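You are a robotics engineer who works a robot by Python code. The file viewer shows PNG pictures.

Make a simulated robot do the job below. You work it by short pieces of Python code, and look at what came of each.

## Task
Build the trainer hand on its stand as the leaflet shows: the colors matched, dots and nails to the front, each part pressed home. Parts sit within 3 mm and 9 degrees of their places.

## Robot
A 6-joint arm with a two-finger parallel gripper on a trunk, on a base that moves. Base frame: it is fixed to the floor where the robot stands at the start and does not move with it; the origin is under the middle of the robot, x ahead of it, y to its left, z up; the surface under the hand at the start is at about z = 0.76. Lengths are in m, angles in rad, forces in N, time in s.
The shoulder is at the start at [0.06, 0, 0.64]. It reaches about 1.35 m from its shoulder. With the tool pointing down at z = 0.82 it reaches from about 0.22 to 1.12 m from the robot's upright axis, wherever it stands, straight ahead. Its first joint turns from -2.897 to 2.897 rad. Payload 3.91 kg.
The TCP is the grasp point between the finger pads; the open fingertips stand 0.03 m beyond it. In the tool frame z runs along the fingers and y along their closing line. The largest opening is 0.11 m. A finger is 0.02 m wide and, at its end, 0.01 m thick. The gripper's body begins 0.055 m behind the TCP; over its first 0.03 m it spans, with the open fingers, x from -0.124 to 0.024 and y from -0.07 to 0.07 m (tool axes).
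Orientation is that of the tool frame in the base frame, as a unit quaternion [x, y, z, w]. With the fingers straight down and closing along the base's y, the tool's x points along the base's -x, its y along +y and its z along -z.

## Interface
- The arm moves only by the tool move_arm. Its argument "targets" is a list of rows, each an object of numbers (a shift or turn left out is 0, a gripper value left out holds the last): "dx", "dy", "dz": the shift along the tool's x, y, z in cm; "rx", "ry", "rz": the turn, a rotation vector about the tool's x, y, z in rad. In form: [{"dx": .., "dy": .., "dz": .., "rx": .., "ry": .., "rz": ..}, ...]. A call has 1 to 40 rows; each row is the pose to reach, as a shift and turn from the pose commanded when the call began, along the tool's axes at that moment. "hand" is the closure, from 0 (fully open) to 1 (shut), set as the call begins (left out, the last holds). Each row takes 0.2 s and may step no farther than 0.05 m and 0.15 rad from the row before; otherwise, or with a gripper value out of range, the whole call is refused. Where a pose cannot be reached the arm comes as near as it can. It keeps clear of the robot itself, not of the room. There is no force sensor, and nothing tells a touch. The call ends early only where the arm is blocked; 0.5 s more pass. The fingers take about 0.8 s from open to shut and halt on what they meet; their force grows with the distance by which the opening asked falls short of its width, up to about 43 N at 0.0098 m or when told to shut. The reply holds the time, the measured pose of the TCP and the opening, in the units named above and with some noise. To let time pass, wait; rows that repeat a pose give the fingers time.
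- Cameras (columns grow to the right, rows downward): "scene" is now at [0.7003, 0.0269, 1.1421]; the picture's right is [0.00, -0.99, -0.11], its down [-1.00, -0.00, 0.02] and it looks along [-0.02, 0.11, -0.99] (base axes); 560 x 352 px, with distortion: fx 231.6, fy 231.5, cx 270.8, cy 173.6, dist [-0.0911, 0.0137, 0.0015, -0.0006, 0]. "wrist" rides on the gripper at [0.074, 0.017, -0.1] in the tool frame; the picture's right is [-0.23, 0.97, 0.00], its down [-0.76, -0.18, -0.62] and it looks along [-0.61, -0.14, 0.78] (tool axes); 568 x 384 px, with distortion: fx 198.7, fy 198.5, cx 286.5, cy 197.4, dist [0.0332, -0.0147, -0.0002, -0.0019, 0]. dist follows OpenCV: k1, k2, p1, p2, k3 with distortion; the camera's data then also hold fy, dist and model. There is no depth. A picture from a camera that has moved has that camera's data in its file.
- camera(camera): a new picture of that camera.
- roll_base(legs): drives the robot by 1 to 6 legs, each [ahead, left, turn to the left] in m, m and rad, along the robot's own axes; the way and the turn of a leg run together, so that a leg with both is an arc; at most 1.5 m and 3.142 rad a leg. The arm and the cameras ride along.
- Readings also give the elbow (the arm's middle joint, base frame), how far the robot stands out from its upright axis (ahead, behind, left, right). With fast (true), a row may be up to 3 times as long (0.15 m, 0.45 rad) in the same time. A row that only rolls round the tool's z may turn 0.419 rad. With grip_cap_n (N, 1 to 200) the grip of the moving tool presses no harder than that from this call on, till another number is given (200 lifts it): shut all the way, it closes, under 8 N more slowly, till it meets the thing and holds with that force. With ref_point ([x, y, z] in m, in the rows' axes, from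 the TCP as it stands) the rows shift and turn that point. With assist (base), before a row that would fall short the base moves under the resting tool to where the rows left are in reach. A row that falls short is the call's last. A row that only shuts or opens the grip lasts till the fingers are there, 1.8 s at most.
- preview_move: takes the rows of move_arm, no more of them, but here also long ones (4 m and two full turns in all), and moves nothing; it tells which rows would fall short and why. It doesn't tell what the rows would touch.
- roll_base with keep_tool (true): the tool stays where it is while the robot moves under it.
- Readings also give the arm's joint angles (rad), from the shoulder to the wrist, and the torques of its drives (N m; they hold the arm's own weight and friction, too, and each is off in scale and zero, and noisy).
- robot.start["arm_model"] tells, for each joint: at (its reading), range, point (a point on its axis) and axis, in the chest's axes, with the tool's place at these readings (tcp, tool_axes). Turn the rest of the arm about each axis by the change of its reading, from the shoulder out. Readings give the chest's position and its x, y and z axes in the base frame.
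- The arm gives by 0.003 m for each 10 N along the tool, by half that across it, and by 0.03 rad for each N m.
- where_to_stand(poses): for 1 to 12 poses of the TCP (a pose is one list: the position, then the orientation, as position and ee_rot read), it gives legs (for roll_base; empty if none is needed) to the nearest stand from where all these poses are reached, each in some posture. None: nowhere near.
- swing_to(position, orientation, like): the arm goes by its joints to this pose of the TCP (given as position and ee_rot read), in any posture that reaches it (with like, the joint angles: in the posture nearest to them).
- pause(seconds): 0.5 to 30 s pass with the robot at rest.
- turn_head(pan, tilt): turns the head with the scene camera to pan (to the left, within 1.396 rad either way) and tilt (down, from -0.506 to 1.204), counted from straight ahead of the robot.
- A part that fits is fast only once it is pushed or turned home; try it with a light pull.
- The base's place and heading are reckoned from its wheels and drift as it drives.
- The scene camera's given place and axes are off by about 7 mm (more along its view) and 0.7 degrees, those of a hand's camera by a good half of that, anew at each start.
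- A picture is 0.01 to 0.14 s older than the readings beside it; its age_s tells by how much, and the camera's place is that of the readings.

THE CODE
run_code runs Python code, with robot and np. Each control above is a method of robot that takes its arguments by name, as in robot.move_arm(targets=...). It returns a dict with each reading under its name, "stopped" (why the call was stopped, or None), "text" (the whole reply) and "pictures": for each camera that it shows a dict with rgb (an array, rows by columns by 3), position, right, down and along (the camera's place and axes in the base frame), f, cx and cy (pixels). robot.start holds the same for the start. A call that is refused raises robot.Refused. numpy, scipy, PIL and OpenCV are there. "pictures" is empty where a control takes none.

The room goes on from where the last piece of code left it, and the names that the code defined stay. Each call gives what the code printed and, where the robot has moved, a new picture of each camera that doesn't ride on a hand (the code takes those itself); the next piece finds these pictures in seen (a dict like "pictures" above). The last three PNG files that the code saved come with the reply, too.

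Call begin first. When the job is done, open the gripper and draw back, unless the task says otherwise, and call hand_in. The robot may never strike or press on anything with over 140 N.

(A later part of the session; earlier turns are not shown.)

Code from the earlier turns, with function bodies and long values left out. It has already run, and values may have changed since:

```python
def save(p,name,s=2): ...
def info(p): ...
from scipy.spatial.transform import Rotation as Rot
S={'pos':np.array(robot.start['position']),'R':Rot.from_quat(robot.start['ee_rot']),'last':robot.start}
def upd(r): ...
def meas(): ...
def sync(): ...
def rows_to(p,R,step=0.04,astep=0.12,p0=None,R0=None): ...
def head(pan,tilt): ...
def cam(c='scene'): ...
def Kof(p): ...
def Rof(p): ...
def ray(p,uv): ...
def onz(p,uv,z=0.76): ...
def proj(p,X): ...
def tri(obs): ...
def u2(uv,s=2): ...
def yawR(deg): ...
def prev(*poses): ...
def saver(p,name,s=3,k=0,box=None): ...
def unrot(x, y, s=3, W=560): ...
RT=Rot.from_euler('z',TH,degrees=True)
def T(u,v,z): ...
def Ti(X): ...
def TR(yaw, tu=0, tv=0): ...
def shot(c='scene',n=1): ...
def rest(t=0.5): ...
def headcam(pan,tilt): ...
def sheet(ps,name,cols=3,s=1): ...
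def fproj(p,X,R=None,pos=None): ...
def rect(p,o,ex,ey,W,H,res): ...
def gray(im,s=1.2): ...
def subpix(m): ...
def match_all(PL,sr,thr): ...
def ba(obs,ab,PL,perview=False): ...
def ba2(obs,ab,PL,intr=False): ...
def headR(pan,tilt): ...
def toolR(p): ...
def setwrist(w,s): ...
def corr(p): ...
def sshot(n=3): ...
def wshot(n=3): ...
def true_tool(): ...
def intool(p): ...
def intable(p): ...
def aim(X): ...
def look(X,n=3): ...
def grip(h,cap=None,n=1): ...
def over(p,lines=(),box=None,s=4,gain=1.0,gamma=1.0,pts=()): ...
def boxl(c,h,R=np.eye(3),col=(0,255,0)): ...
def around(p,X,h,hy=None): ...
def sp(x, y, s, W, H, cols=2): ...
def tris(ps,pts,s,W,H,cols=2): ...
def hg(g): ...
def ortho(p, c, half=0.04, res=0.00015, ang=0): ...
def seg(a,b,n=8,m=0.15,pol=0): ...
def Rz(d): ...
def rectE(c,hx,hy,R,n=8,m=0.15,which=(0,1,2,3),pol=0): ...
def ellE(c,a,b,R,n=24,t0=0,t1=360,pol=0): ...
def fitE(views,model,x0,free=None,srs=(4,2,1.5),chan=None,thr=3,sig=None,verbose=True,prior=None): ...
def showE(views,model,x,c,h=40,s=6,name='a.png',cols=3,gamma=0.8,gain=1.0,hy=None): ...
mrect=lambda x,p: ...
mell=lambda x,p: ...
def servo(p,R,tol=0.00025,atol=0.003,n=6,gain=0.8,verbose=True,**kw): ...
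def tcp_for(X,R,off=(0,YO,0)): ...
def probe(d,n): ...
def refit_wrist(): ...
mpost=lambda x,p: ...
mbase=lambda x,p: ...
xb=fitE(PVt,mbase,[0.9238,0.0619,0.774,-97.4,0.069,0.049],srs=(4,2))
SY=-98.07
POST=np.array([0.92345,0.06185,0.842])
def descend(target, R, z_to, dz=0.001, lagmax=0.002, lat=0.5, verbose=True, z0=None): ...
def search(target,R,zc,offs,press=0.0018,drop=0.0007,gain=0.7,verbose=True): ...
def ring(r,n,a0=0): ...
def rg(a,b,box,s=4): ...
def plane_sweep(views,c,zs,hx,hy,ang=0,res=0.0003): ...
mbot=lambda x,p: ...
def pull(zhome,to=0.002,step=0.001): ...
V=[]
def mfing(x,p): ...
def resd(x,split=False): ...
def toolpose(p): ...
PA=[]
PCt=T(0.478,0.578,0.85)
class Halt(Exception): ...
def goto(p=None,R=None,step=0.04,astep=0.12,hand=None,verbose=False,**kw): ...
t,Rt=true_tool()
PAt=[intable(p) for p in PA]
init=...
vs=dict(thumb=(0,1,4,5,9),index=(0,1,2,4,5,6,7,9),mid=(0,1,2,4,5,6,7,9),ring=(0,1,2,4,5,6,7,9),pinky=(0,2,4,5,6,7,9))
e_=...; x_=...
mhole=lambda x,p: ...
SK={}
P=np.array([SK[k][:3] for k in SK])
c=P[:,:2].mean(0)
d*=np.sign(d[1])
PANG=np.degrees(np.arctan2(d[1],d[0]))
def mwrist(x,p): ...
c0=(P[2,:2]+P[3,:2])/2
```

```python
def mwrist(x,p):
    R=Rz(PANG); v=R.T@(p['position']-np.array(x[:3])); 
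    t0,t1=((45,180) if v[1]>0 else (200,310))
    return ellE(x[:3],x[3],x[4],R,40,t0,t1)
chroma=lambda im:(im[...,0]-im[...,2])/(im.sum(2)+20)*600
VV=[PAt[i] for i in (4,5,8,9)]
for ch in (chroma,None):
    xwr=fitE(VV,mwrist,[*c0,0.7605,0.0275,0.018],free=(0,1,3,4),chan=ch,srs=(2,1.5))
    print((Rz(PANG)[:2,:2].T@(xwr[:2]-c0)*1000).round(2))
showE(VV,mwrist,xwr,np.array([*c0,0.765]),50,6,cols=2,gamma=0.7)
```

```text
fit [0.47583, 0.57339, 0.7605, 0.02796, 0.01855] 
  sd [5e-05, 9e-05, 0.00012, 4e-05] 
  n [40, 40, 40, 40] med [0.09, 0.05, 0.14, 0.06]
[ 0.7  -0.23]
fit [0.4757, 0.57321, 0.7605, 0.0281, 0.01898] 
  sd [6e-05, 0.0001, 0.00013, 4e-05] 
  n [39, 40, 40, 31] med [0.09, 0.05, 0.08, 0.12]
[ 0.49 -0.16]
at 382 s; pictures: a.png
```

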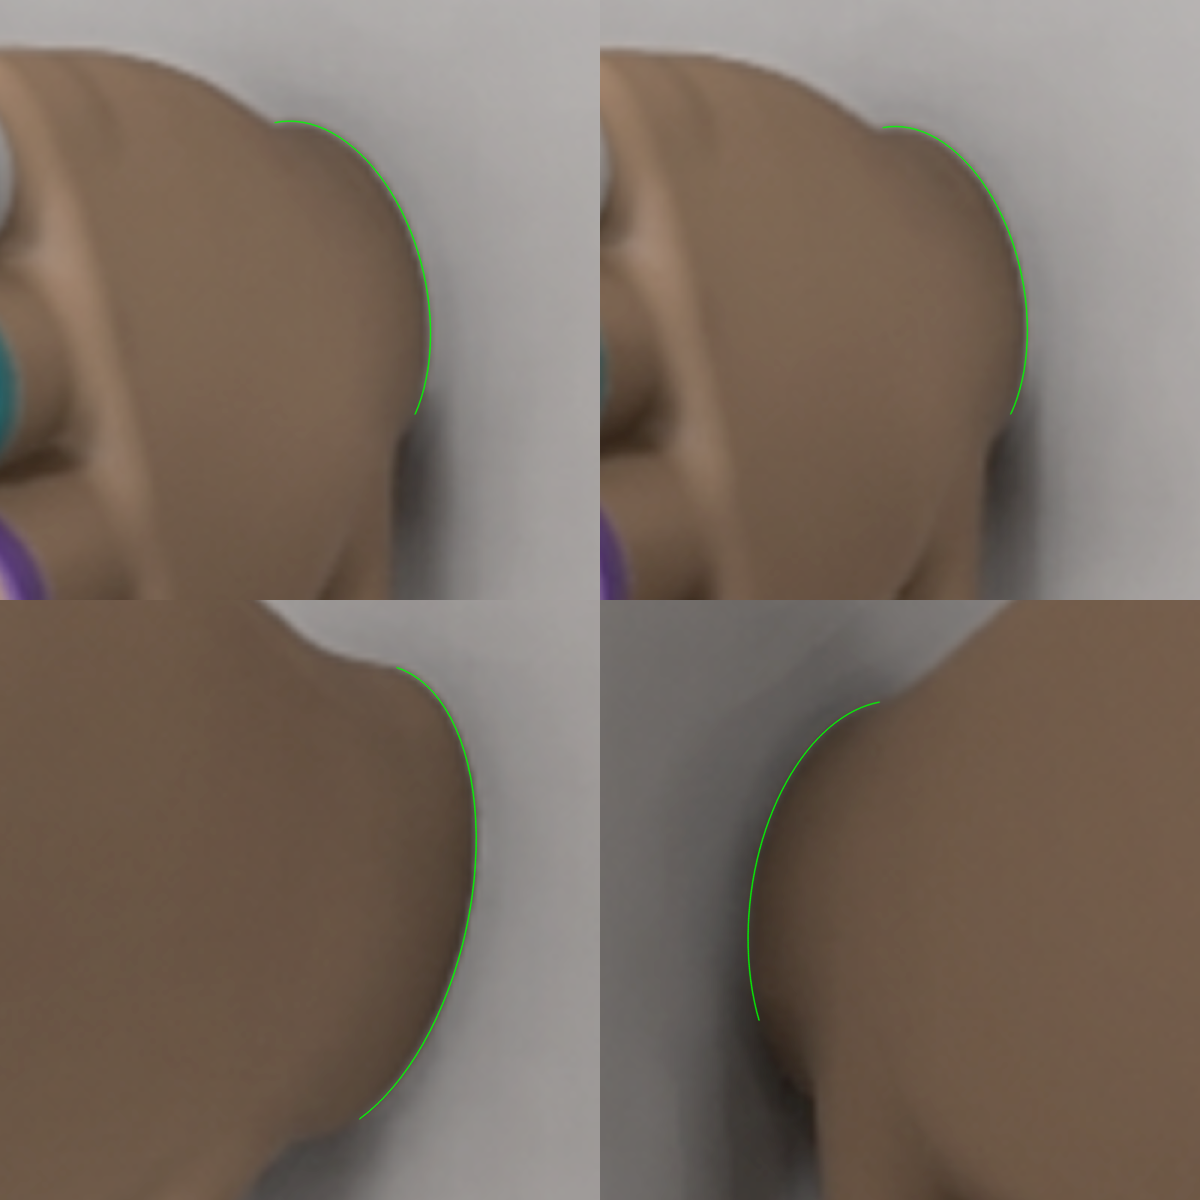

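```python
PO=np.array([*(c+d*(-0.0113)),0.760]); RP=Rz(PANG)
SOCK={k:RP.T@(SK[k][:3]-PO) for k in SK}
for k in SOCK: SOCK[k][1]=0
print(SOCK)
Rp=TR(PANG-180); head(0,0.48)
goto(T(0.50,0.64,0.96),Rp,hand=hg(0.06)); goto(T(PO[0],PO[1],0.92))
servo(T(PO[0],PO[1],0.90),Rp,tol=0.0006,n=3)
goto(S['pos']-[0,0,0.045],step=0.015)
servo(T(PO[0],PO[1],0.855),Rp,tol=0.0004,n=4)
G0=[sshot(),wshot()]
grip(1,cap=35); rest()
G1=[sshot(),wshot()]
sheet([rg(G0[0],G1[0],(110,100,410,352),3),rg(G0[1],G1[1],(150,20,450,272),3)],'a.png',2)
```

```text
{'thumb': array([0.0576, 0.    , 0.0493]), 'index': array([0.0303, 0.    , 0.0995]), 'mid': array([0.0097, 0.    , 0.1036]), 'ring': array([-0.0109,  0.    ,  0.0995]), 'pinky': array([-0.0303,  0.    ,  0.0914])}
  servo err [-0.32, 0.35, 0.45, 4.0, 3.0, 5.0] 3
  servo err [-0.48, 1.27, -0.03, -5.0, -7.0, 5.0] 4
gap 0.0255 None
at 398 s; pictures: scene, a.png
```

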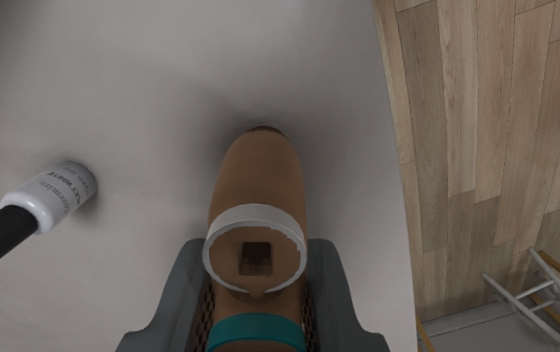

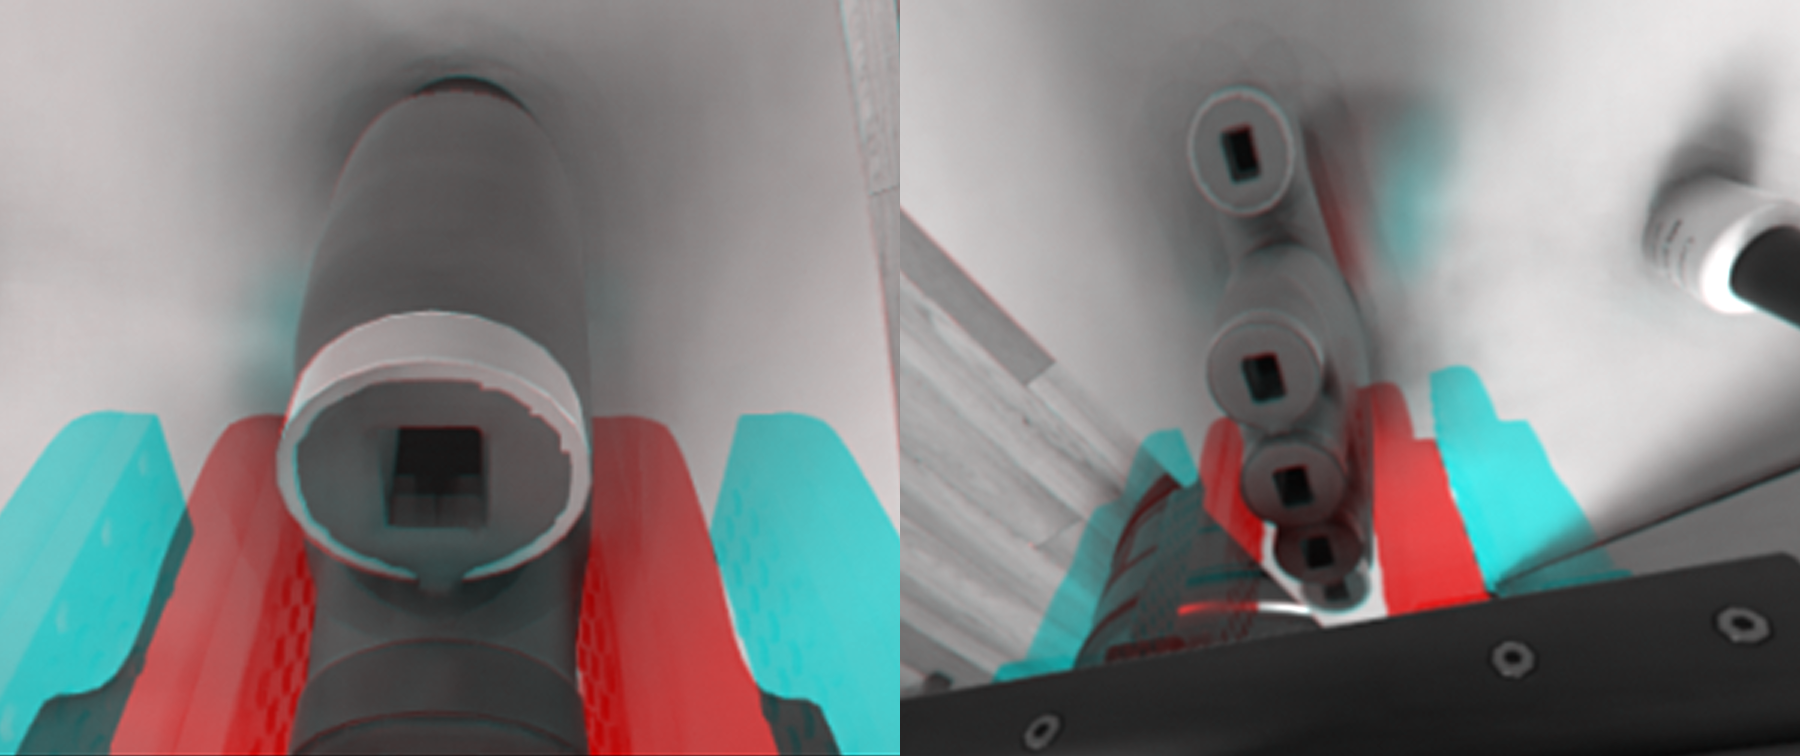

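```python
tg,Rg=G1[0]['tool']
palm_o=Rg.T@(T(*PO)-tg); palm_R=Rg.T@RT.as_matrix()@RP; print(palm_o,Rot.from_matrix(palm_R@np.diag([1,-1,-1])).as_rotvec())
goto(S['pos']+[0,0,0.02],step=0.007); goto(S['pos']+[0,0,0.08],step=0.02); rest()
G2=[sshot(),wshot()]
sheet([rg(G1[0],G2[0],(110,100,410,352),3),rg(G1[1],G2[1],(150,20,450,272),3)],'a.png',2); print(S['last']['finger_gap'])
```

```text
[0.0007 0.0004 0.0955] [-0.0055 -0.0018 -0.0047]
0.0255
at 400 s; pictures: scene, a.png
```

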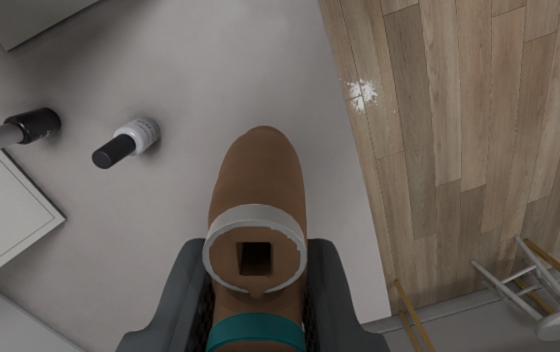

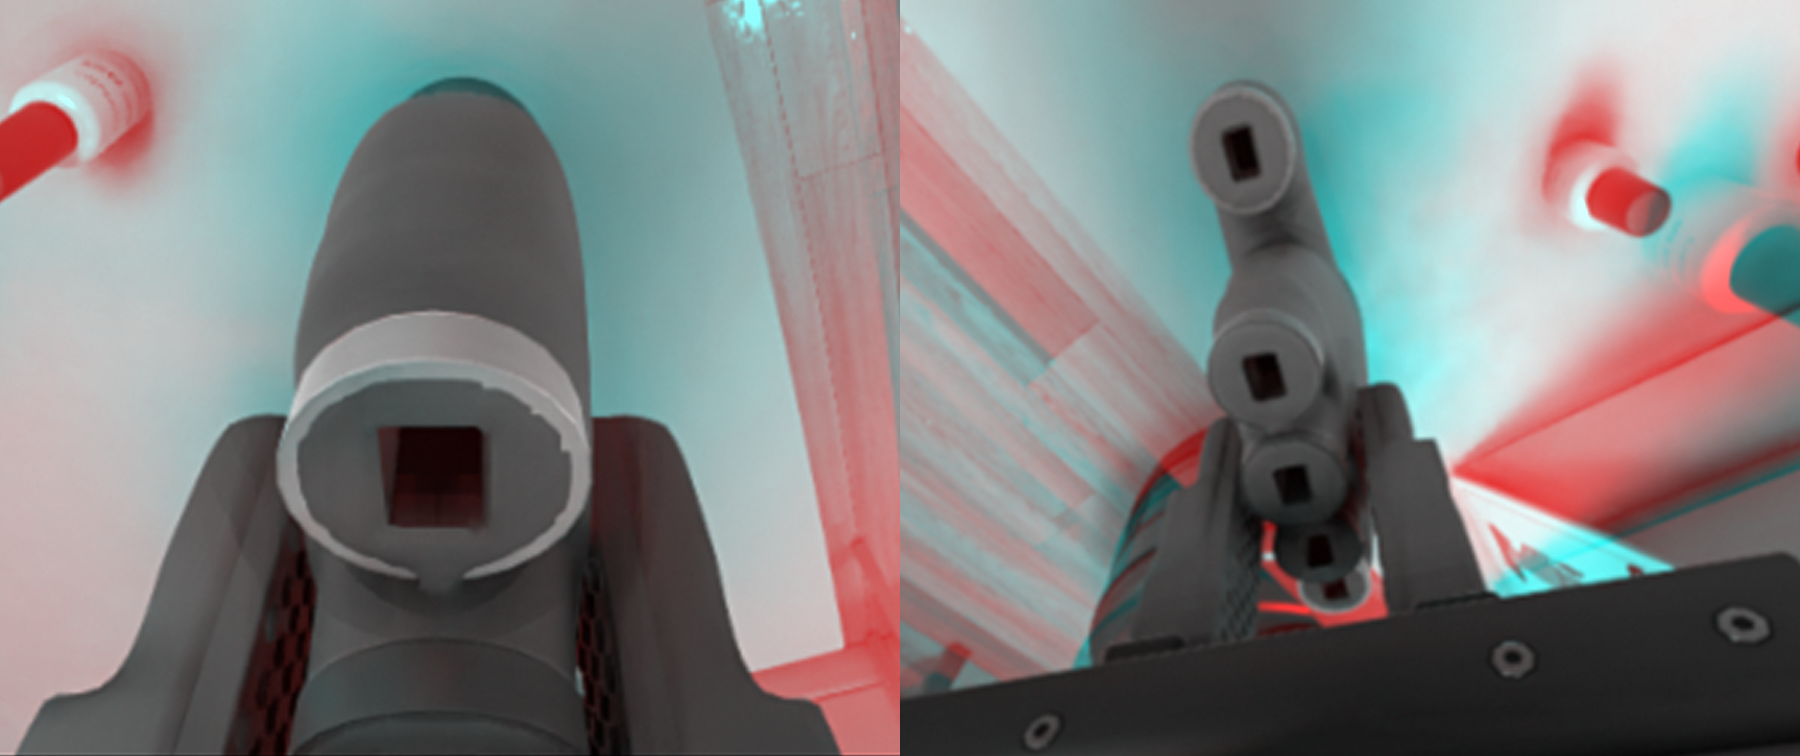

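```python
goto(T(0.475,0.573,1.19)); goto(T(0.62,0.3,1.2),TR(-100)); goto(T(0.76,0.04,1.18),TR(SY)); goto(T(0.90,0.04,1.09)); goto(T(0.915,0.05,0.99),step=0.02)
goto(T(POST[0],POST[1],0.955),step=0.015,verbose=True); rest()
G3=[sshot(),wshot()]
V=[G3[0]]
for pn,tl in ((0.3,0.48),(-0.3,0.48),(0,0.1),(0.6,0.2),(-0.6,0.2)): head(pn,tl); rest(); V.append(sshot())
Vt=[intool(p) for p in V]; Wt=intool(G3[1])
R0p=np.diag([1.,-1,-1])
def palmRT(x): return x[:3],Rot.from_rotvec(x[3:6]).as_matrix()@R0p
def mpalm(x,p):
    o,R=palmRT(x); E=[]
    ks=('thumb','index','mid','ring') if p['cam']=='wrist' else ('pinky',)
    for k in ks: E+=rectE(o+R@SOCK[k],0.00425,0.00303,R,n=6,m=0.2)
    if p['cam']=='scene':
        v=R.T@(p['position']-o); a=np.degrees(np.arctan2(v[1]/0.0188,v[0]/0.028)); w=15 if p['head'][1]>0.4 else 50
        E+=ellE(o+R@np.array([0,0,0.0005]),0.028,0.0188,R,16,a-w,a+w)
    return E
xpm0=np.r_[palm_o,Rot.from_matrix(palm_R@R0p).as_rotvec()]
xpm=fitE(Vt+[Wt],mpalm,xpm0,srs=(3,2,1.5)); print(xpm0)
showE(Vt+[Wt],mpalm,xpm,np.array([-0.01,0,0.045]),110,2.2,cols=4,gamma=0.7,hy=150)
```

```text
Traceback (most recent call last):
  File "code57", line 1, in <module>
    goto(T(0.475,0.573,1.19)); goto(T(0.62,0.3,1.2),TR(-100)); goto(T(0.76,0.04,1.18),TR(SY)); goto(T(0.90,0.04,1.09)); goto(T(0.915,0.05,0.99),step=0.02)
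    ~~~~^^^^^^^^^^^^^^^^^^^^^
  File "code51", line 12, in goto
    if 'every row' not in t: raise Halt(t)
                             ^^^^^^^^^^^^^
Halt: would fall short: row 1 (row 1: the arm would meet the robot's body; short by 0.039 m and 0.0 rad; no clear posture reaches the last pose from here; it does with the base 0.0 m ahead and 0.2 to the left; it does with the tool turned by [0.192, 0.175, 0.0] rad about the base axes; with assist the robot looks for a place from which the rows are in reach)
at 400 s; pictures: scene
```

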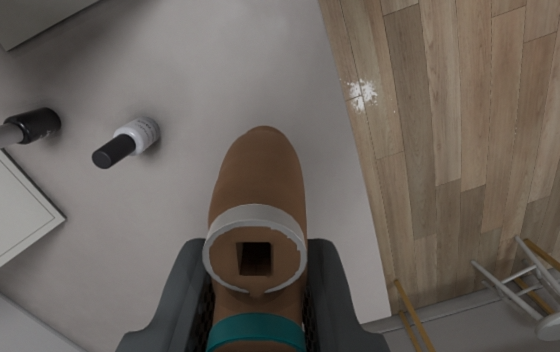

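```python
goto(T(0.475,0.59,1.06)); goto(None,TR(-30)); goto(T(0.475,0.573,1.19)); goto(T(0.62,0.3,1.2),TR(-40)); goto(T(0.74,0.04,1.19),TR(-50)); goto(T(0.78,0.02,1.14),TR(SY)); goto(T(0.90,0.04,1.09)); goto(T(0.915,0.05,0.99),step=0.02)
goto(T(POST[0],POST[1],0.955),step=0.015,verbose=True); rest()
G3=[sshot(),wshot()]
V=[G3[0]]
for pn,tl in ((0.3,0.48),(-0.3,0.48),(0,0.1),(0.4,0.2),(-0.5,0.2)): head(pn,tl); rest(); V.append(sshot())
Vt=[intool(p) for p in V]; Wt=intool(G3[1])
R0p=np.diag([1.,-1,-1])
def palmRT(x): return x[:3],Rot.from_rotvec(x[3:6]).as_matrix()@R0p
def mpalm(x,p):
    o,R=palmRT(x); E=[]
    ks=('thumb','index','mid','ring') if p['cam']=='wrist' else ('pinky',)
    for k in ks: E+=rectE(o+R@SOCK[k],0.00425,0.00303,R,n=6,m=0.2)
    if p['cam']=='scene':
        v=R.T@(p['position']-o); a=np.degrees(np.arctan2(v[1]/0.0188,v[0]/0.028)); w=15 if p['head'][1]>0.4 else 50
        E+=ellE(o+R@np.array([0,0,0.0005]),0.028,0.0188,R,16,a-w,a+w)
    return E
xpm0=np.r_[palm_o,Rot.from_matrix(palm_R@R0p).as_rotvec()]
xpm=fitE(Vt+[Wt],mpalm,xpm0,srs=(3,2,1.5)); print(xpm0)
showE(Vt+[Wt],mpalm,xpm,np.array([-0.01,0,0.045]),110,2.2,cols=4,gamma=0.7,hy=150)
```

```text
at [0.9255 0.0609 0.9565] err mm [ 2.2 -0.3  1.5] ang [-0.001 -0.002 -0.   ] gap 0.0251 q [-0.398, 0.482, 0.0, 1.129, -0.003, 1.522, 1.805]
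fit [0.00092, -0.00023, 0.09551, -0.00658, -0.00344, -0.00255] 
  sd [5e-05, 4e-05, 2e-05, 0.00053, 0.00055, 0.0007] 
  n [40, 39, 36, 16, 15, 16, 95] med [0.24, 0.21, 0.17, 0.24, 0.18, 0.27, 0.17]
[ 0.0007  0.0004  0.0955 -0.0055 -0.0018 -0.0047]
at 426 s; pictures: scene, a.png
```

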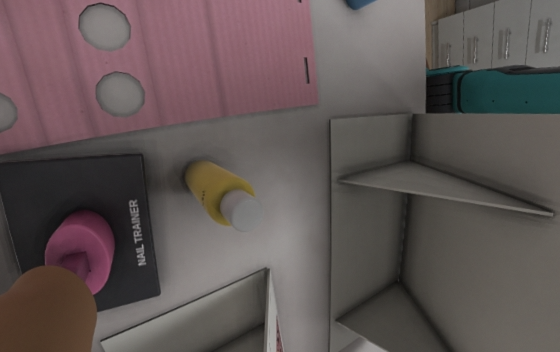

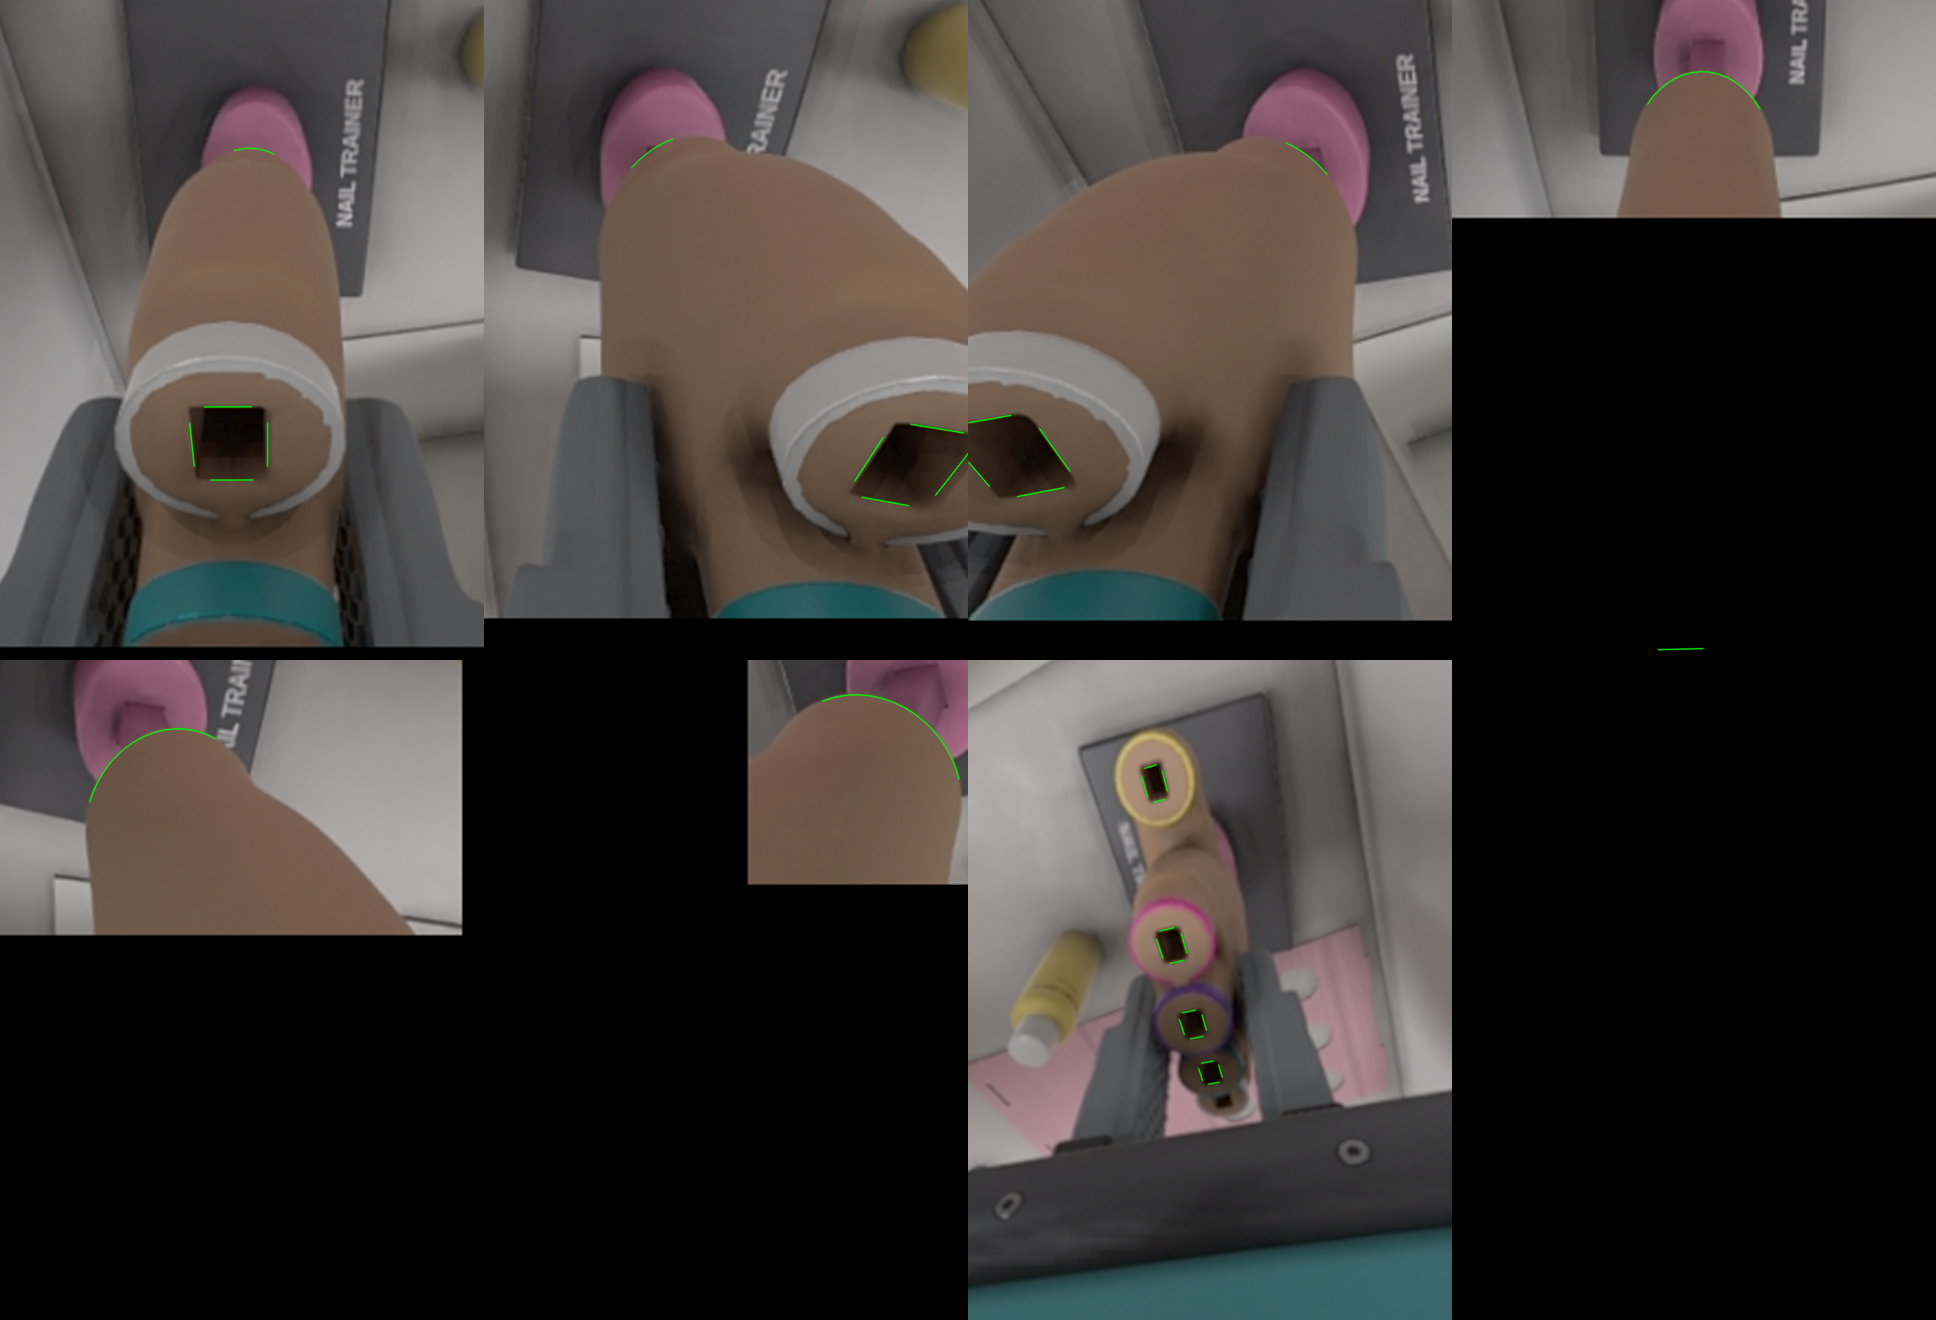

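```python
def refpos(ref):
    t,Rt=true_tool(); return t+Rt.apply(ref),Rt
def servo2(ref,X,R,tol=0.0003,ztol=0.0008,atol=0.007,n=8,gain=0.7,verbose=True):
    X=np.array(X,float)
    for i in range(n+1):
        t,Rt=refpos(ref); e=X-t; w=(R*Rt.inv()).as_rotvec()
        if (np.linalg.norm(e[:2])<tol and abs(e[2])<ztol and np.abs(w).max()<atol) or i==n: break
        g=1.0 if np.linalg.norm(e)>0.003 else gain
        wc=np.where(np.abs(w)>0.02,w,np.where(np.abs(w)>atol,0.6*w,0)); dR=Rot.from_rotvec(wc)
        goto(S['pos']+g*e-(dR.apply(Rt.apply(ref))-Rt.apply(ref)),dR*S['R'],step=0.015); rest()
    if verbose: print('  servo err',(Ti(e)*1000).round(2),(Ti(w)*1000).round(1),i)
    return t,Rt
def descend2(ref,X,R,z_to,dz=0.001,lagmax=0.002,lat=0.5,keep=False,verbose=True):
    t,Rt=refpos(ref)
    if not keep: S['lag0']=t[2]-S['pos'][2]; S['tq0']=np.array(S['last']['joint torques'])
    out='done'
    for i in range(200):
        if t[2]<=z_to+0.0003: break
        e=np.array(X)-t; e[2]=0
        d=lat*np.clip(e,-0.001,0.001); d[2]=-min(dz,max(t[2]-z_to,0.0007))
        r=goto(S['pos']+d); t,Rt=refpos(ref); lag=t[2]-S['pos'][2]-S['lag0']
        if verbose: print('dz %.1f lag %.1f'%((t[2]-X[2])*1000,lag*1000),'xy',(Ti(t-X)[:2]*1000).round(2),'rot',(Ti((Rt*R.inv()).as_rotvec())*1000).round(1),'dtq',(np.array(r['joint torques'])-S['tq0']).round(1)[[0,1,3,4,5]],r['finger_gap'])
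        if lag>lagmax: out='lag'; break
    return out
head(0,0.48)
o_,R_=palmRT(xpm)
Rw=Rot.from_matrix(RT.as_matrix()@Rz(SY+180)@R_.T)
X=T(*POST)
servo2(o_,X+[0,0,0.008],Rw,tol=0.0007,n=4)
servo2(o_,X+[0,0,0.002],Rw)
print(descend2(o_,X,Rw,X[2]-0.008))
```

```text
servo err [ 0.25 -0.5   0.76] [ 1.6  6.1 -3.1] 2
  servo err [ 0.32  0.33 -0.34] [ 1.6  6.  -3.2] 8
dz 1.1 lag -0.2 xy [-0.19 -0.57] rot [-1.5 -5.9  3.2] dtq [ 0.1  0.2  0.3 -0.  -0.1] 0.0251
dz 0.8 lag 0.5 xy [0.02 0.08] rot [-1.7 -6.   3.2] dtq [-0.4  0.3 -0.1 -0.1  0. ] 0.0251
dz -0.5 lag 0.2 xy [ 0.15 -0.15] rot [-1.5 -5.9  3.2] dtq [ 0.1  0.1  0.4  0.  -0.1] 0.0251
dz -2.2 lag -0.5 xy [-0.41  0.3 ] rot [-1.8 -6.1  3.1] dtq [-0.6 -0.3  0.5 -0.1 -0.1] 0.0251
dz -2.5 lag 0.2 xy [-0.16 -0.16] rot [-1.5 -6.   3.2] dtq [ 0.3  0.1  0.6 -0.1 -0.1] 0.0251
dz -3.9 lag -0.3 xy [-0.03 -0.36] rot [-1.2 -6.   3.2] dtq [ 0.2 -0.3  0.3 -0.1 -0.1] 0.0251
dz -4.1 lag 0.6 xy [0.06 0.07] rot [-2.2 -5.3  3.2] dtq [-0.6  0.3 -0.1  0.  -0. ] 0.0251
dz -5.4 lag 0.2 xy [ 0.04 -0.01] rot [-1.2 -4.9  3.3] dtq [ 0.3  0.3  0.3  0.  -0.2] 0.0251
dz -6.5 lag 0.1 xy [0.06 0.08] rot [-4.2 -3.9  3.4] dtq [-0.6  0.1  0.5  0.3 -0.4] 0.0251
dz -7.9 lag -0.2 xy [0.06 0.06] rot [-2.1 -4.6  3.4] dtq [ 0.2  0.5  0.1  0.1 -0.1] 0.0251
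done
at 444 s; pictures: scene
```

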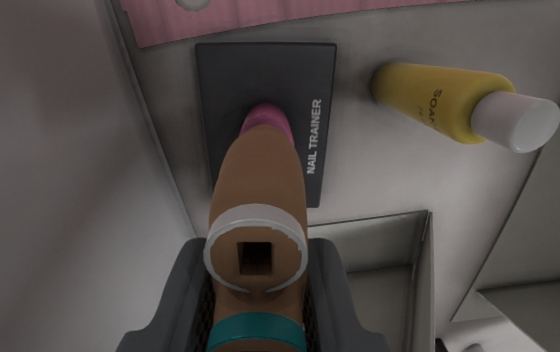

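```python
print(descend2(o_,X,Rw,0.809,dz=0.002,lagmax=0.004,lat=0.0,keep=True))
print(refpos(o_)[0][2])
```

```text
dz -8.9 lag 0.8 xy [0.03 0.14] rot [-4.7 -4.2  3.5] dtq [-1.   0.8  0.1  0.1 -0.2] 0.0251
dz -11.3 lag 0.4 xy [0.01 0.18] rot [-1.9 -4.   3.5] dtq [-0.   0.4  0.4  0.1 -0.1] 0.0251
dz -13.4 lag 0.2 xy [0.07 0.08] rot [-1.2 -5.   3.4] dtq [ 0.5  0.7  0.2  0.1 -0.1] 0.0251
dz -14.6 lag 1.0 xy [-0.04 -0.21] rot [-1.2 -4.7  3.3] dtq [0.5 0.2 0.1 0.1 0. ] 0.0251
dz -16.9 lag 0.8 xy [ 0.   -0.24] rot [ 0.3 -4.9  3.4] dtq [ 0.4  0.7  0.2 -0.2  0. ] 0.0251
dz -19.1 lag 0.6 xy [0.03 0.11] rot [-1.7 -4.4  3.3] dtq [ 0.6 -0.3  0.5  0.1 -0.2] 0.0251
dz -21.8 lag -0.1 xy [0.09 0.12] rot [-3.1 -4.4  3.5] dtq [ 0.3 -0.2  0.4  0.1 -0.3] 0.0251
dz -23.2 lag 0.4 xy [0.03 0.16] rot [-3.8 -4.5  3.4] dtq [-1.2  0.9  0.8  0.2 -0.4] 0.0251
dz -25.1 lag 0.6 xy [0.03 0.15] rot [-1.6 -5.1  3.3] dtq [0.  0.9 0.2 0.2 0. ] 0.0251
dz -27.6 lag 0.0 xy [-0.   -0.01] rot [-1.1 -4.6  3.3] dtq [ 0.1  0.   0.5  0.  -0.2] 0.0251
dz -29.6 lag 0.1 xy [ 0.01 -0.17] rot [-1.7 -2.5  3.6] dtq [-1.2  1.3 -0.8  0.1 -1. ] 0.0251
dz -29.6 lag 2.1 xy [ 0.03 -0.17] rot [-1.7 -2.7  3.7] dtq [-1.4  3.7  2.6  0.4 -0.4] 0.0251
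dz -29.6 lag 4.1 xy [-0.06 -0.14] rot [-1.8 -2.8  3.7] dtq [-2.   7.2  4.7  0.4 -0. ] 0.0251
lag
0.8124017050351362
at 451 s; pictures: scene
```

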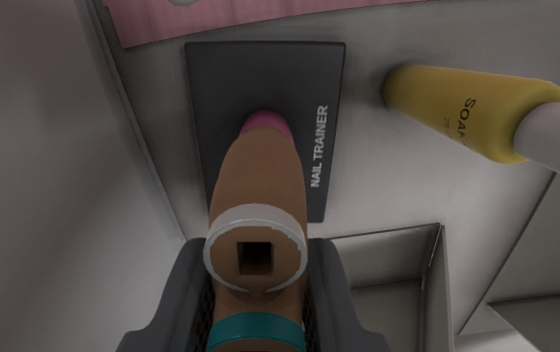

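```python
print(descend2(o_,X,Rw,0.806,dz=0.002,lagmax=0.0115,lat=0.0,keep=True))
zt=true_tool()[0][2]; print(refpos(o_)[0][2],zt)
goto(S['pos']+[0,0,0.011],step=0.003); zt=true_tool()[0][2]; print(zt); P0=sshot()
pull(zt,0.004); P1=sshot()
sheet([rg(P0,P1,(130,20,430,352),3)],'a.png',1)
```

```text
dz -29.6 lag 6.1 xy [-0.04 -0.13] rot [-1.7 -3.   3.7] dtq [-0.3 11.7  7.9  0.1  0.2] 0.0251
dz -29.6 lag 8.1 xy [-0.03 -0.14] rot [-1.7 -3.1  3.8] dtq [-2.2 14.6  9.8  0.2  0.1] 0.0251
dz -29.6 lag 10.1 xy [-0.01 -0.15] rot [-1.8 -3.2  3.7] dtq [-2.  18.3 12.   0.3  0.2] 0.0251
dz -29.6 lag 12.0 xy [ 0.07 -0.22] rot [-2.3 -3.9  3.9] dtq [-2.2 21.6 15.2  0.4  0. ] 0.0251
lag
0.8123737451183521 0.9078841944150813
0.9078464047371657
pull 0.0 rise 95.69 [0. 0. 0.]
pull 1.0 rise 96.90 [ 0.3 -0.2  0. ]
pull 2.0 rise 97.60 [ 0.2 -0.  -0. ]
pull 3.0 rise 98.29 [-0.4 -0.2  0.2]
pull 4.0 rise 99.11 [-0.  -0.4  0.6]
at 457 s; pictures: scene, a.png
```

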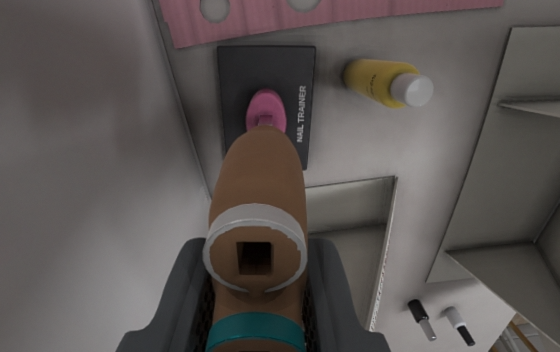

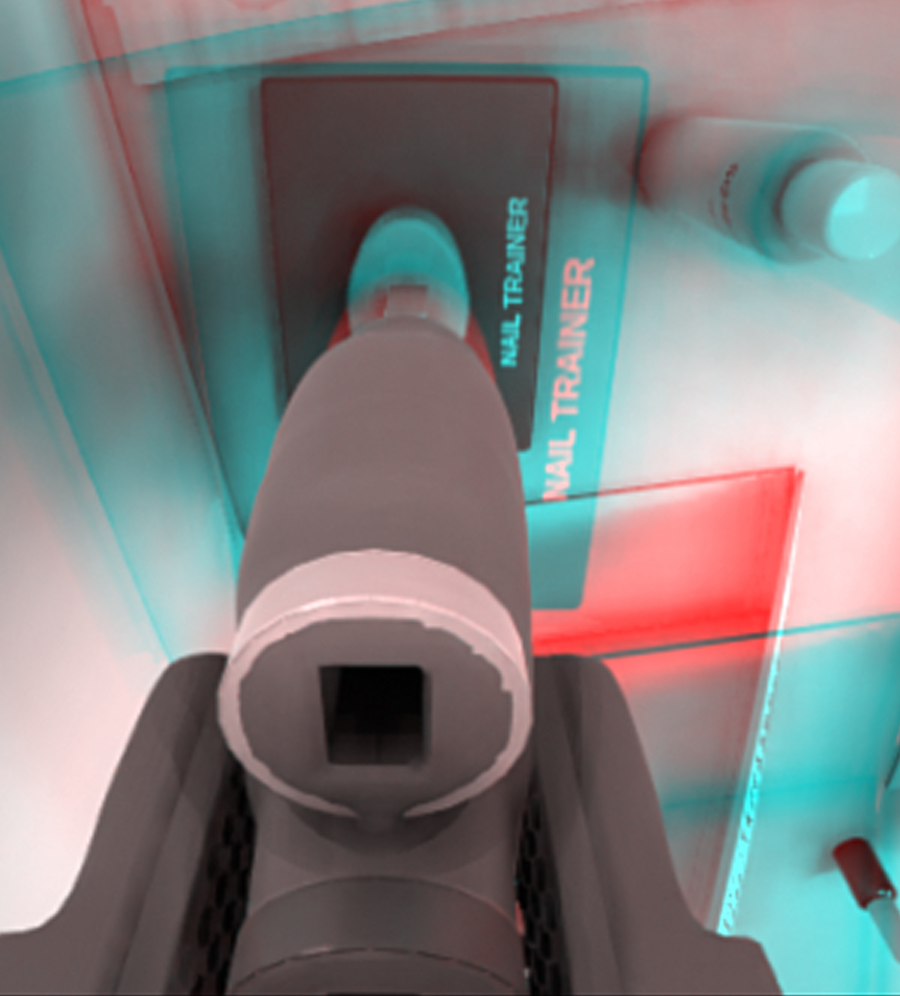

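```python
V=[intable(sshot())]
head(0,0.15); rest(); V.append(intable(sshot())); head(0.3,0.25); rest(); V.append(intable(sshot())); head(0,0.48); rest()
xb2=fitE(V,mbase,xb,free=(0,1,3),srs=(4,2))
mcuff=lambda x,p: ellE(x[:3],0.0283,0.019,Rz(SY),24,-60,60)
xe3=fitE(V,mcuff,[POST[0],POST[1],0.8118],free=(2,))
G4=[sshot(),wshot()]
xpm2=fitE([intool(p) for p in G4],mpalm,xpm,free=(0,1,2),srs=(2,1.5)); print(xpm)
showE(V,lambda x,p:mbase(xb2,p)+mcuff(xe3,p),xb2,xb2[:3],90,3,gamma=0.7)
```

```text
fit [0.92334, 0.06182, 0.77542, -98.1311, 0.06982, 0.04965] 
  sd [4e-05, 6e-05, 0.0595] 
  n [56, 69, 67] med [0.21, 0.12, 0.12]
fit [0.92345, 0.06185, 0.81024] 
  sd [0.00026] 
  n [18, 19, 23] med [0.28, 0.15, 0.18]
fit [0.00108, -0.0001, 0.09573, -0.00658, -0.00344, -0.00255] 
  sd [3e-05, 3e-05, 3e-05] 
  n [39, 96] med [0.23, 0.15]
[ 0.0009 -0.0002  0.0955 -0.0066 -0.0034 -0.0025]
at 462 s; pictures: scene, a.png
```

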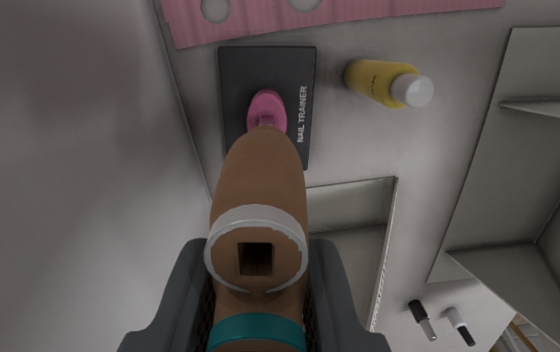

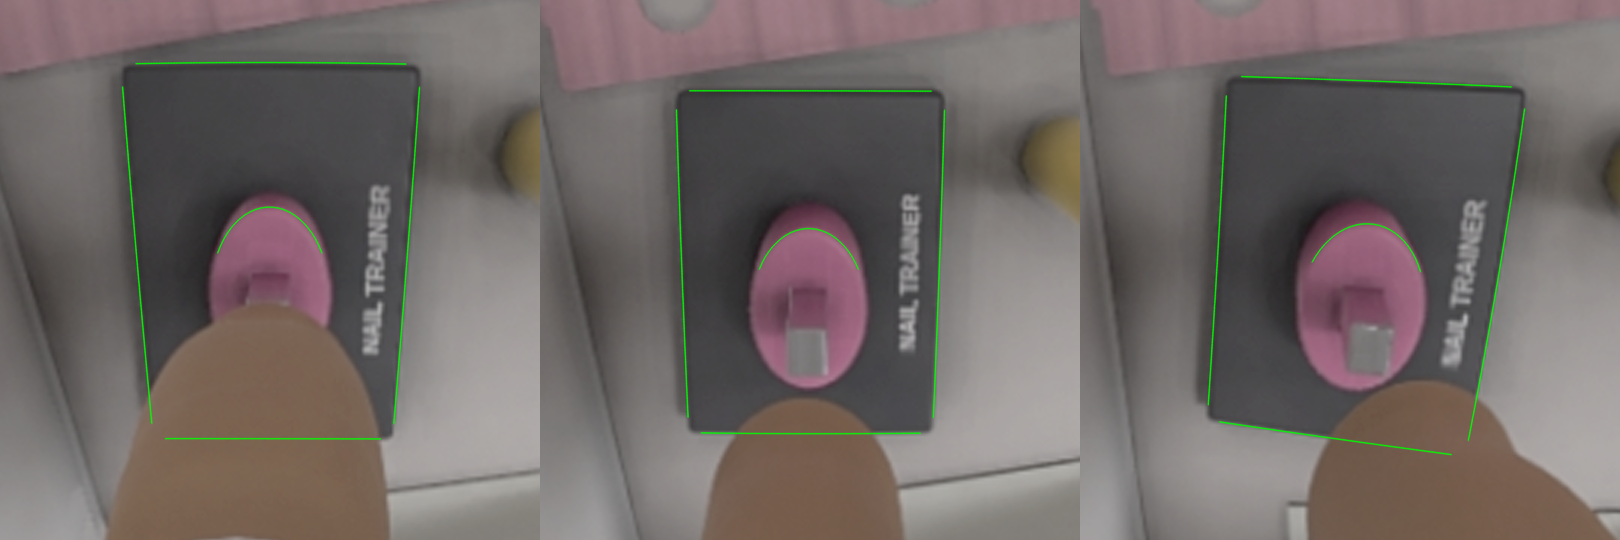

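```python
o_,R_=palmRT(xpm2)
goto(S['pos']-[0,0,0.055],step=0.015)
servo2(o_,X+[0,0,0.007],Rw,tol=0.0007,n=4)
servo2(o_,X+[0,0,0.002],Rw,tol=0.0005)
r_=descend2(o_,X,Rw,X[2]-0.005,verbose=False); print(r_)
if r_=='done':
    print(descend2(o_,X,Rw,0.817,dz=0.003,lagmax=0.004,lat=0.0,keep=True,verbose=False))
    print(descend2(o_,X,Rw,0.806,dz=0.001,lagmax=0.003,lat=0.0,keep=True))
    print(descend2(o_,X,Rw,0.806,dz=0.003,lagmax=0.012,lat=0.0,keep=True))
def pull2(ref,zhome,ds):
    for d in ds:
        p=S['pos'].copy(); p[2]=zhome-S['lag0']+d/1000
        assert abs(p[2]-S['pos'][2])<0.02
        r=goto(p,step=0.003); t,_=refpos(ref)
        print('pull %.1f rise %.2f'%(d,(t[2]-zhome)*1000),(np.array(r['joint torques'])-S['tq0']).round(1)[[0,1,3]])
```

```text
servo err [-0.46 -0.36  0.43] [ 0.5 -2.2 -3.2] 4
  servo err [ 0.38  0.32 -0.17] [ 0.5 -2.2 -3.2] 2
lag
at 473 s; pictures: scene
```

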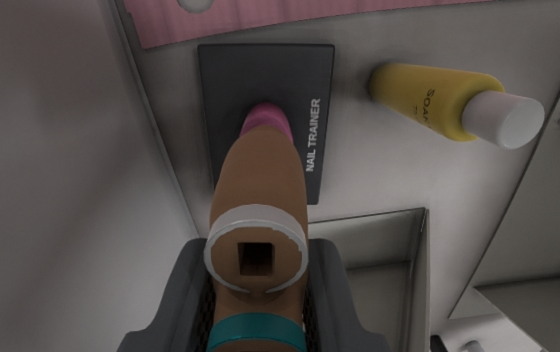

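```python
t,Rt=refpos(o_); print(Ti(t-X)*1000,Ti((Rt*Rw.inv()).as_rotvec())*1000,np.array(S['last']['joint torques'])-S['tq0'],t[2]-S['pos'][2]-S['lag0'])
def search2(ref,X,R,offs,press=0.0018,drop=0.0012,gain=0.7,verbose=True):
    t,Rt=refpos(ref); zc=t[2]
    for o in offs:
        e=np.array(X)+T(o[0],o[1],0)/1000-t; p=S['pos']+gain*np.clip(e,-0.001,0.001); p[2]=zc-S['lag0']-press
        assert abs(p[2]-S['pos'][2])<0.01
        r=goto(p); t,Rt=refpos(ref)
        if verbose: print(np.round(o,2),'dz %.1f'%((t[2]-X[2])*1000),'xy',(Ti(t-X)[:2]*1000).round(2),'rot',(Ti((Rt*R.inv()).as_rotvec())*1000).round(1),'dtq',(np.array(r['joint torques'])-S['tq0']).round(1)[[0,1,3,4,5]])
        if t[2]<zc-drop: return 'in'
    return 'no'
print(search2(o_,X,Rw,[(0,0)]*4+ring(0.4,6)))
```

```text
[ 0.2506 -0.0268 -2.3798] [ 0.8418 -5.9517  3.6011] [-0.25  4.23  0.15  3.67 -0.18  0.62  0.02] 0.0024519837440852843
[0 0] dz -2.4 xy [ 0.26 -0.06] rot [ 0.8 -5.3  3.8] dtq [-0.1  2.5  3.4 -0.1  0.7]
[0 0] dz -2.4 xy [ 0.26 -0.02] rot [ 0.9 -6.2  3.9] dtq [-0.2  1.9  3.2 -0.1  0.7]
[0 0] dz -2.4 xy [ 0.29 -0.01] rot [ 0.9 -6.4  3.9] dtq [ 0.   1.9  3.3 -0.1  0.6]
[0 0] dz -2.4 xy [ 0.3  -0.01] rot [ 0.9 -6.5  3.9] dtq [-0.1  2.2  3.  -0.1  0.7]
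[0.4 0. ] dz -2.4 xy [ 0.29 -0.05] rot [ 1.3 -1.5  3.6] dtq [ 0.4  1.9  2.4 -0.1  0.3]
[0.2  0.35] dz -2.4 xy [ 0.32 -0.03] rot [ 1.5 -1.8  3.7] dtq [ 0.1  2.3  2.7 -0.2  0.2]
[-0.2   0.35] dz -2.4 xy [ 0.25 -0.04] rot [ 1.2 -2.   3.6] dtq [-1.3  2.3  3.1 -0.   0.3]
[-0.4  0. ] dz -4.2 xy [0.31 0.25] rot [-1.2 -9.4  3.9] dtq [-0.7 -0.7  1.2  0.1  1.1]
in
at 475 s; pictures: scene
```

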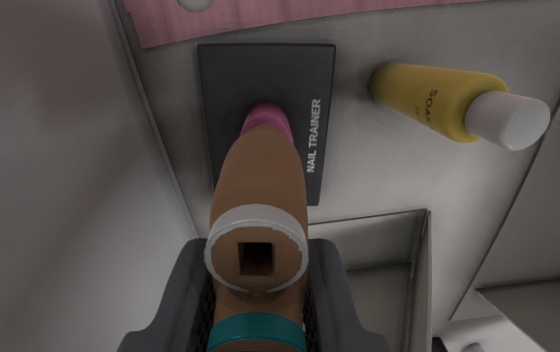

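```python
goto(S['pos']+T(0.0008,0.0001,0))
print(descend2(o_,X,Rw,0.816,dz=0.004,lagmax=0.004,lat=0.0,keep=True))
print(descend2(o_,X,Rw,0.806,dz=0.001,lagmax=0.003,lat=0.0,keep=True))
print(descend2(o_,X,Rw,0.806,dz=0.003,lagmax=0.012,lat=0.0,keep=True))
zh=refpos(o_)[0][2]; print(zh)
pull2(o_,zh,[-3,-1,0,1,2,3])
```

```text
dz -7.4 lag 0.8 xy [0.14 0.59] rot [-4.3 -5.4  3.9] dtq [-1.6  0.5  1.3  0.4  0.7] 0.0251
dz -11.2 lag 1.0 xy [0.13 0.65] rot [-0.9 -1.1  3.5] dtq [-0.2 -0.9  0.7  0.1  0.4] 0.0251
dz -15.6 lag 0.5 xy [0.04 0.31] rot [-0.8  0.5  3.3] dtq [-0.1 -0.5 -0.3  0.1  0.1] 0.0251
dz -20.0 lag 0.2 xy [-0.    0.24] rot [0.2 0.4 3.3] dtq [-1.1 -1.2 -0.1  0.   0.4] 0.0251
dz -23.3 lag 0.8 xy [0.12 0.61] rot [-1.6 -5.2  3.9] dtq [-0.5 -0.3  1.8  0.2  0.8] 0.0251
dz -25.3 lag 1.6 xy [0.14 0.57] rot [-3.7 -5.6  3.9] dtq [-1.9  0.8  2.4  0.4  0.6] 0.0251
dz -26.9 lag 0.6 xy [0.15 0.6 ] rot [-1.7 -5.5  4. ] dtq [-0.7 -0.5  2.   0.2  0.8] 0.0251
done
dz -27.8 lag 0.8 xy [0.14 0.46] rot [-1.3 -5.8  4. ] dtq [-0.6  0.6  1.9  0.2  0.9] 0.0251
dz -28.0 lag 1.6 xy [0.15 0.46] rot [-1.3 -5.9  3.8] dtq [-1.8  1.   2.2  0.2  0.8] 0.0251
dz -28.8 lag 1.8 xy [0.18 0.55] rot [-2.9 -5.4  3.9] dtq [-0.7  0.8  2.5  0.3  0.7] 0.0251
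dz -29.6 lag 1.9 xy [0.19 0.31] rot [ 0.7 -1.5  3.9] dtq [-1.4 -0.1  2.6  0.2  1. ] 0.0251
dz -29.6 lag 2.9 xy [0.16 0.3 ] rot [ 0.6 -1.2  3.9] dtq [-3.   2.3  3.6  0.4  1. ] 0.0251
dz -29.6 lag 3.9 xy [0.15 0.29] rot [ 0.5 -1.2  3.9] dtq [-3.4  4.4  4.8  0.6  0.9] 0.0251
lag
dz -29.7 lag 6.9 xy [0.19 0.34] rot [ 0.2 -1.2  3.9] dtq [-3.6 10.1  8.6  0.6  1.2] 0.0251
dz -29.6 lag 9.9 xy [0.2  0.21] rot [-0.9 -1.4  4. ] dtq [-3.7 15.6 12.3  0.6  1.3] 0.0251
dz -29.7 lag 12.9 xy [0.49 0.06] rot [-2.8 -6.2  4.7] dtq [-3.7 20.2 17.1  0.8  2.1] 0.0251
lag
0.8122917340054179
pull -3.0 rise -0.04 [-3.4  3.5  5.8]
pull -1.0 rise -0.05 [-3.3 -0.1  3.2]
pull 0.0 rise -0.05 [-3.5 -1.3  2.9]
pull 1.0 rise -0.05 [-2.9 -2.4  0.5]
pull 2.0 rise -0.05 [-3.6 -5.3 -0.4]
pull 3.0 rise -0.04 [-2.8 -7.2 -3.2]
at 487 s; pictures: scene
```

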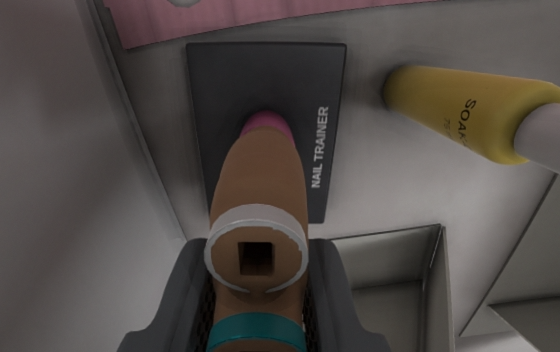

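```python
pull2(o_,zh,[-8,-1.5])
grip(hg(0.05),n=3)
goto(S['pos']+[0,0,0.075],step=0.02)
HCt=T(POST[0],POST[1],0.91)
HV=[look(HCt)]
for pn in (0.35,-0.35): head(pn,0.4); rest(); HV.append(sshot())
HV.append(wshot())
goto(T(0.925,0.085,0.985)); HV.append(look(HCt+T(0,0.02,0)))
head(0.4,0.48); rest(); HV.append(sshot()); head(-0.4,0.48); rest(); HV.append(sshot()); HV.append(wshot())
HVt=[intable(p) for p in HV]
def mhand(x,p):
    o=x[:3]; R=Rz(x[3])@Rot.from_rotvec([x[4],x[5],0]).as_matrix(); E=[]
    ks=list(SOCK) if p['cam']=='wrist' else ['index','mid','ring','pinky']
    for k in ks: E+=rectE(o+R@SOCK[k],0.00425,0.00303,R,n=6,m=0.2)
    return E
xH=fitE(HVt,mhand,[POST[0],POST[1],0.8122,SY+180,0,0],srs=(3,1.5,1.2))
showE(HVt,mhand,xH,np.array([POST[0],POST[1]+0.01,0.90]),80,2.8,cols=4,hy=110)
```

```text
pull -8.0 rise -0.02 [-3.  10.6 11.4]
pull -1.5 rise -0.03 [-2.9  2.9  3.4]
gap 0.0504 None
fit [0.92308, 0.06203, 0.81252, 81.52746, 0.00084, 0.00014] 
  sd [0.00013, 9e-05, 3e-05, 0.02777, 0.00137, 0.00097] 
  n [96, 96, 96, 120, 96, 96, 96, 120] med [0.11, 0.21, 0.12, 0.14, 0.13, 0.22, 0.13, 0.19]
at 502 s; pictures: scene, a.png
```

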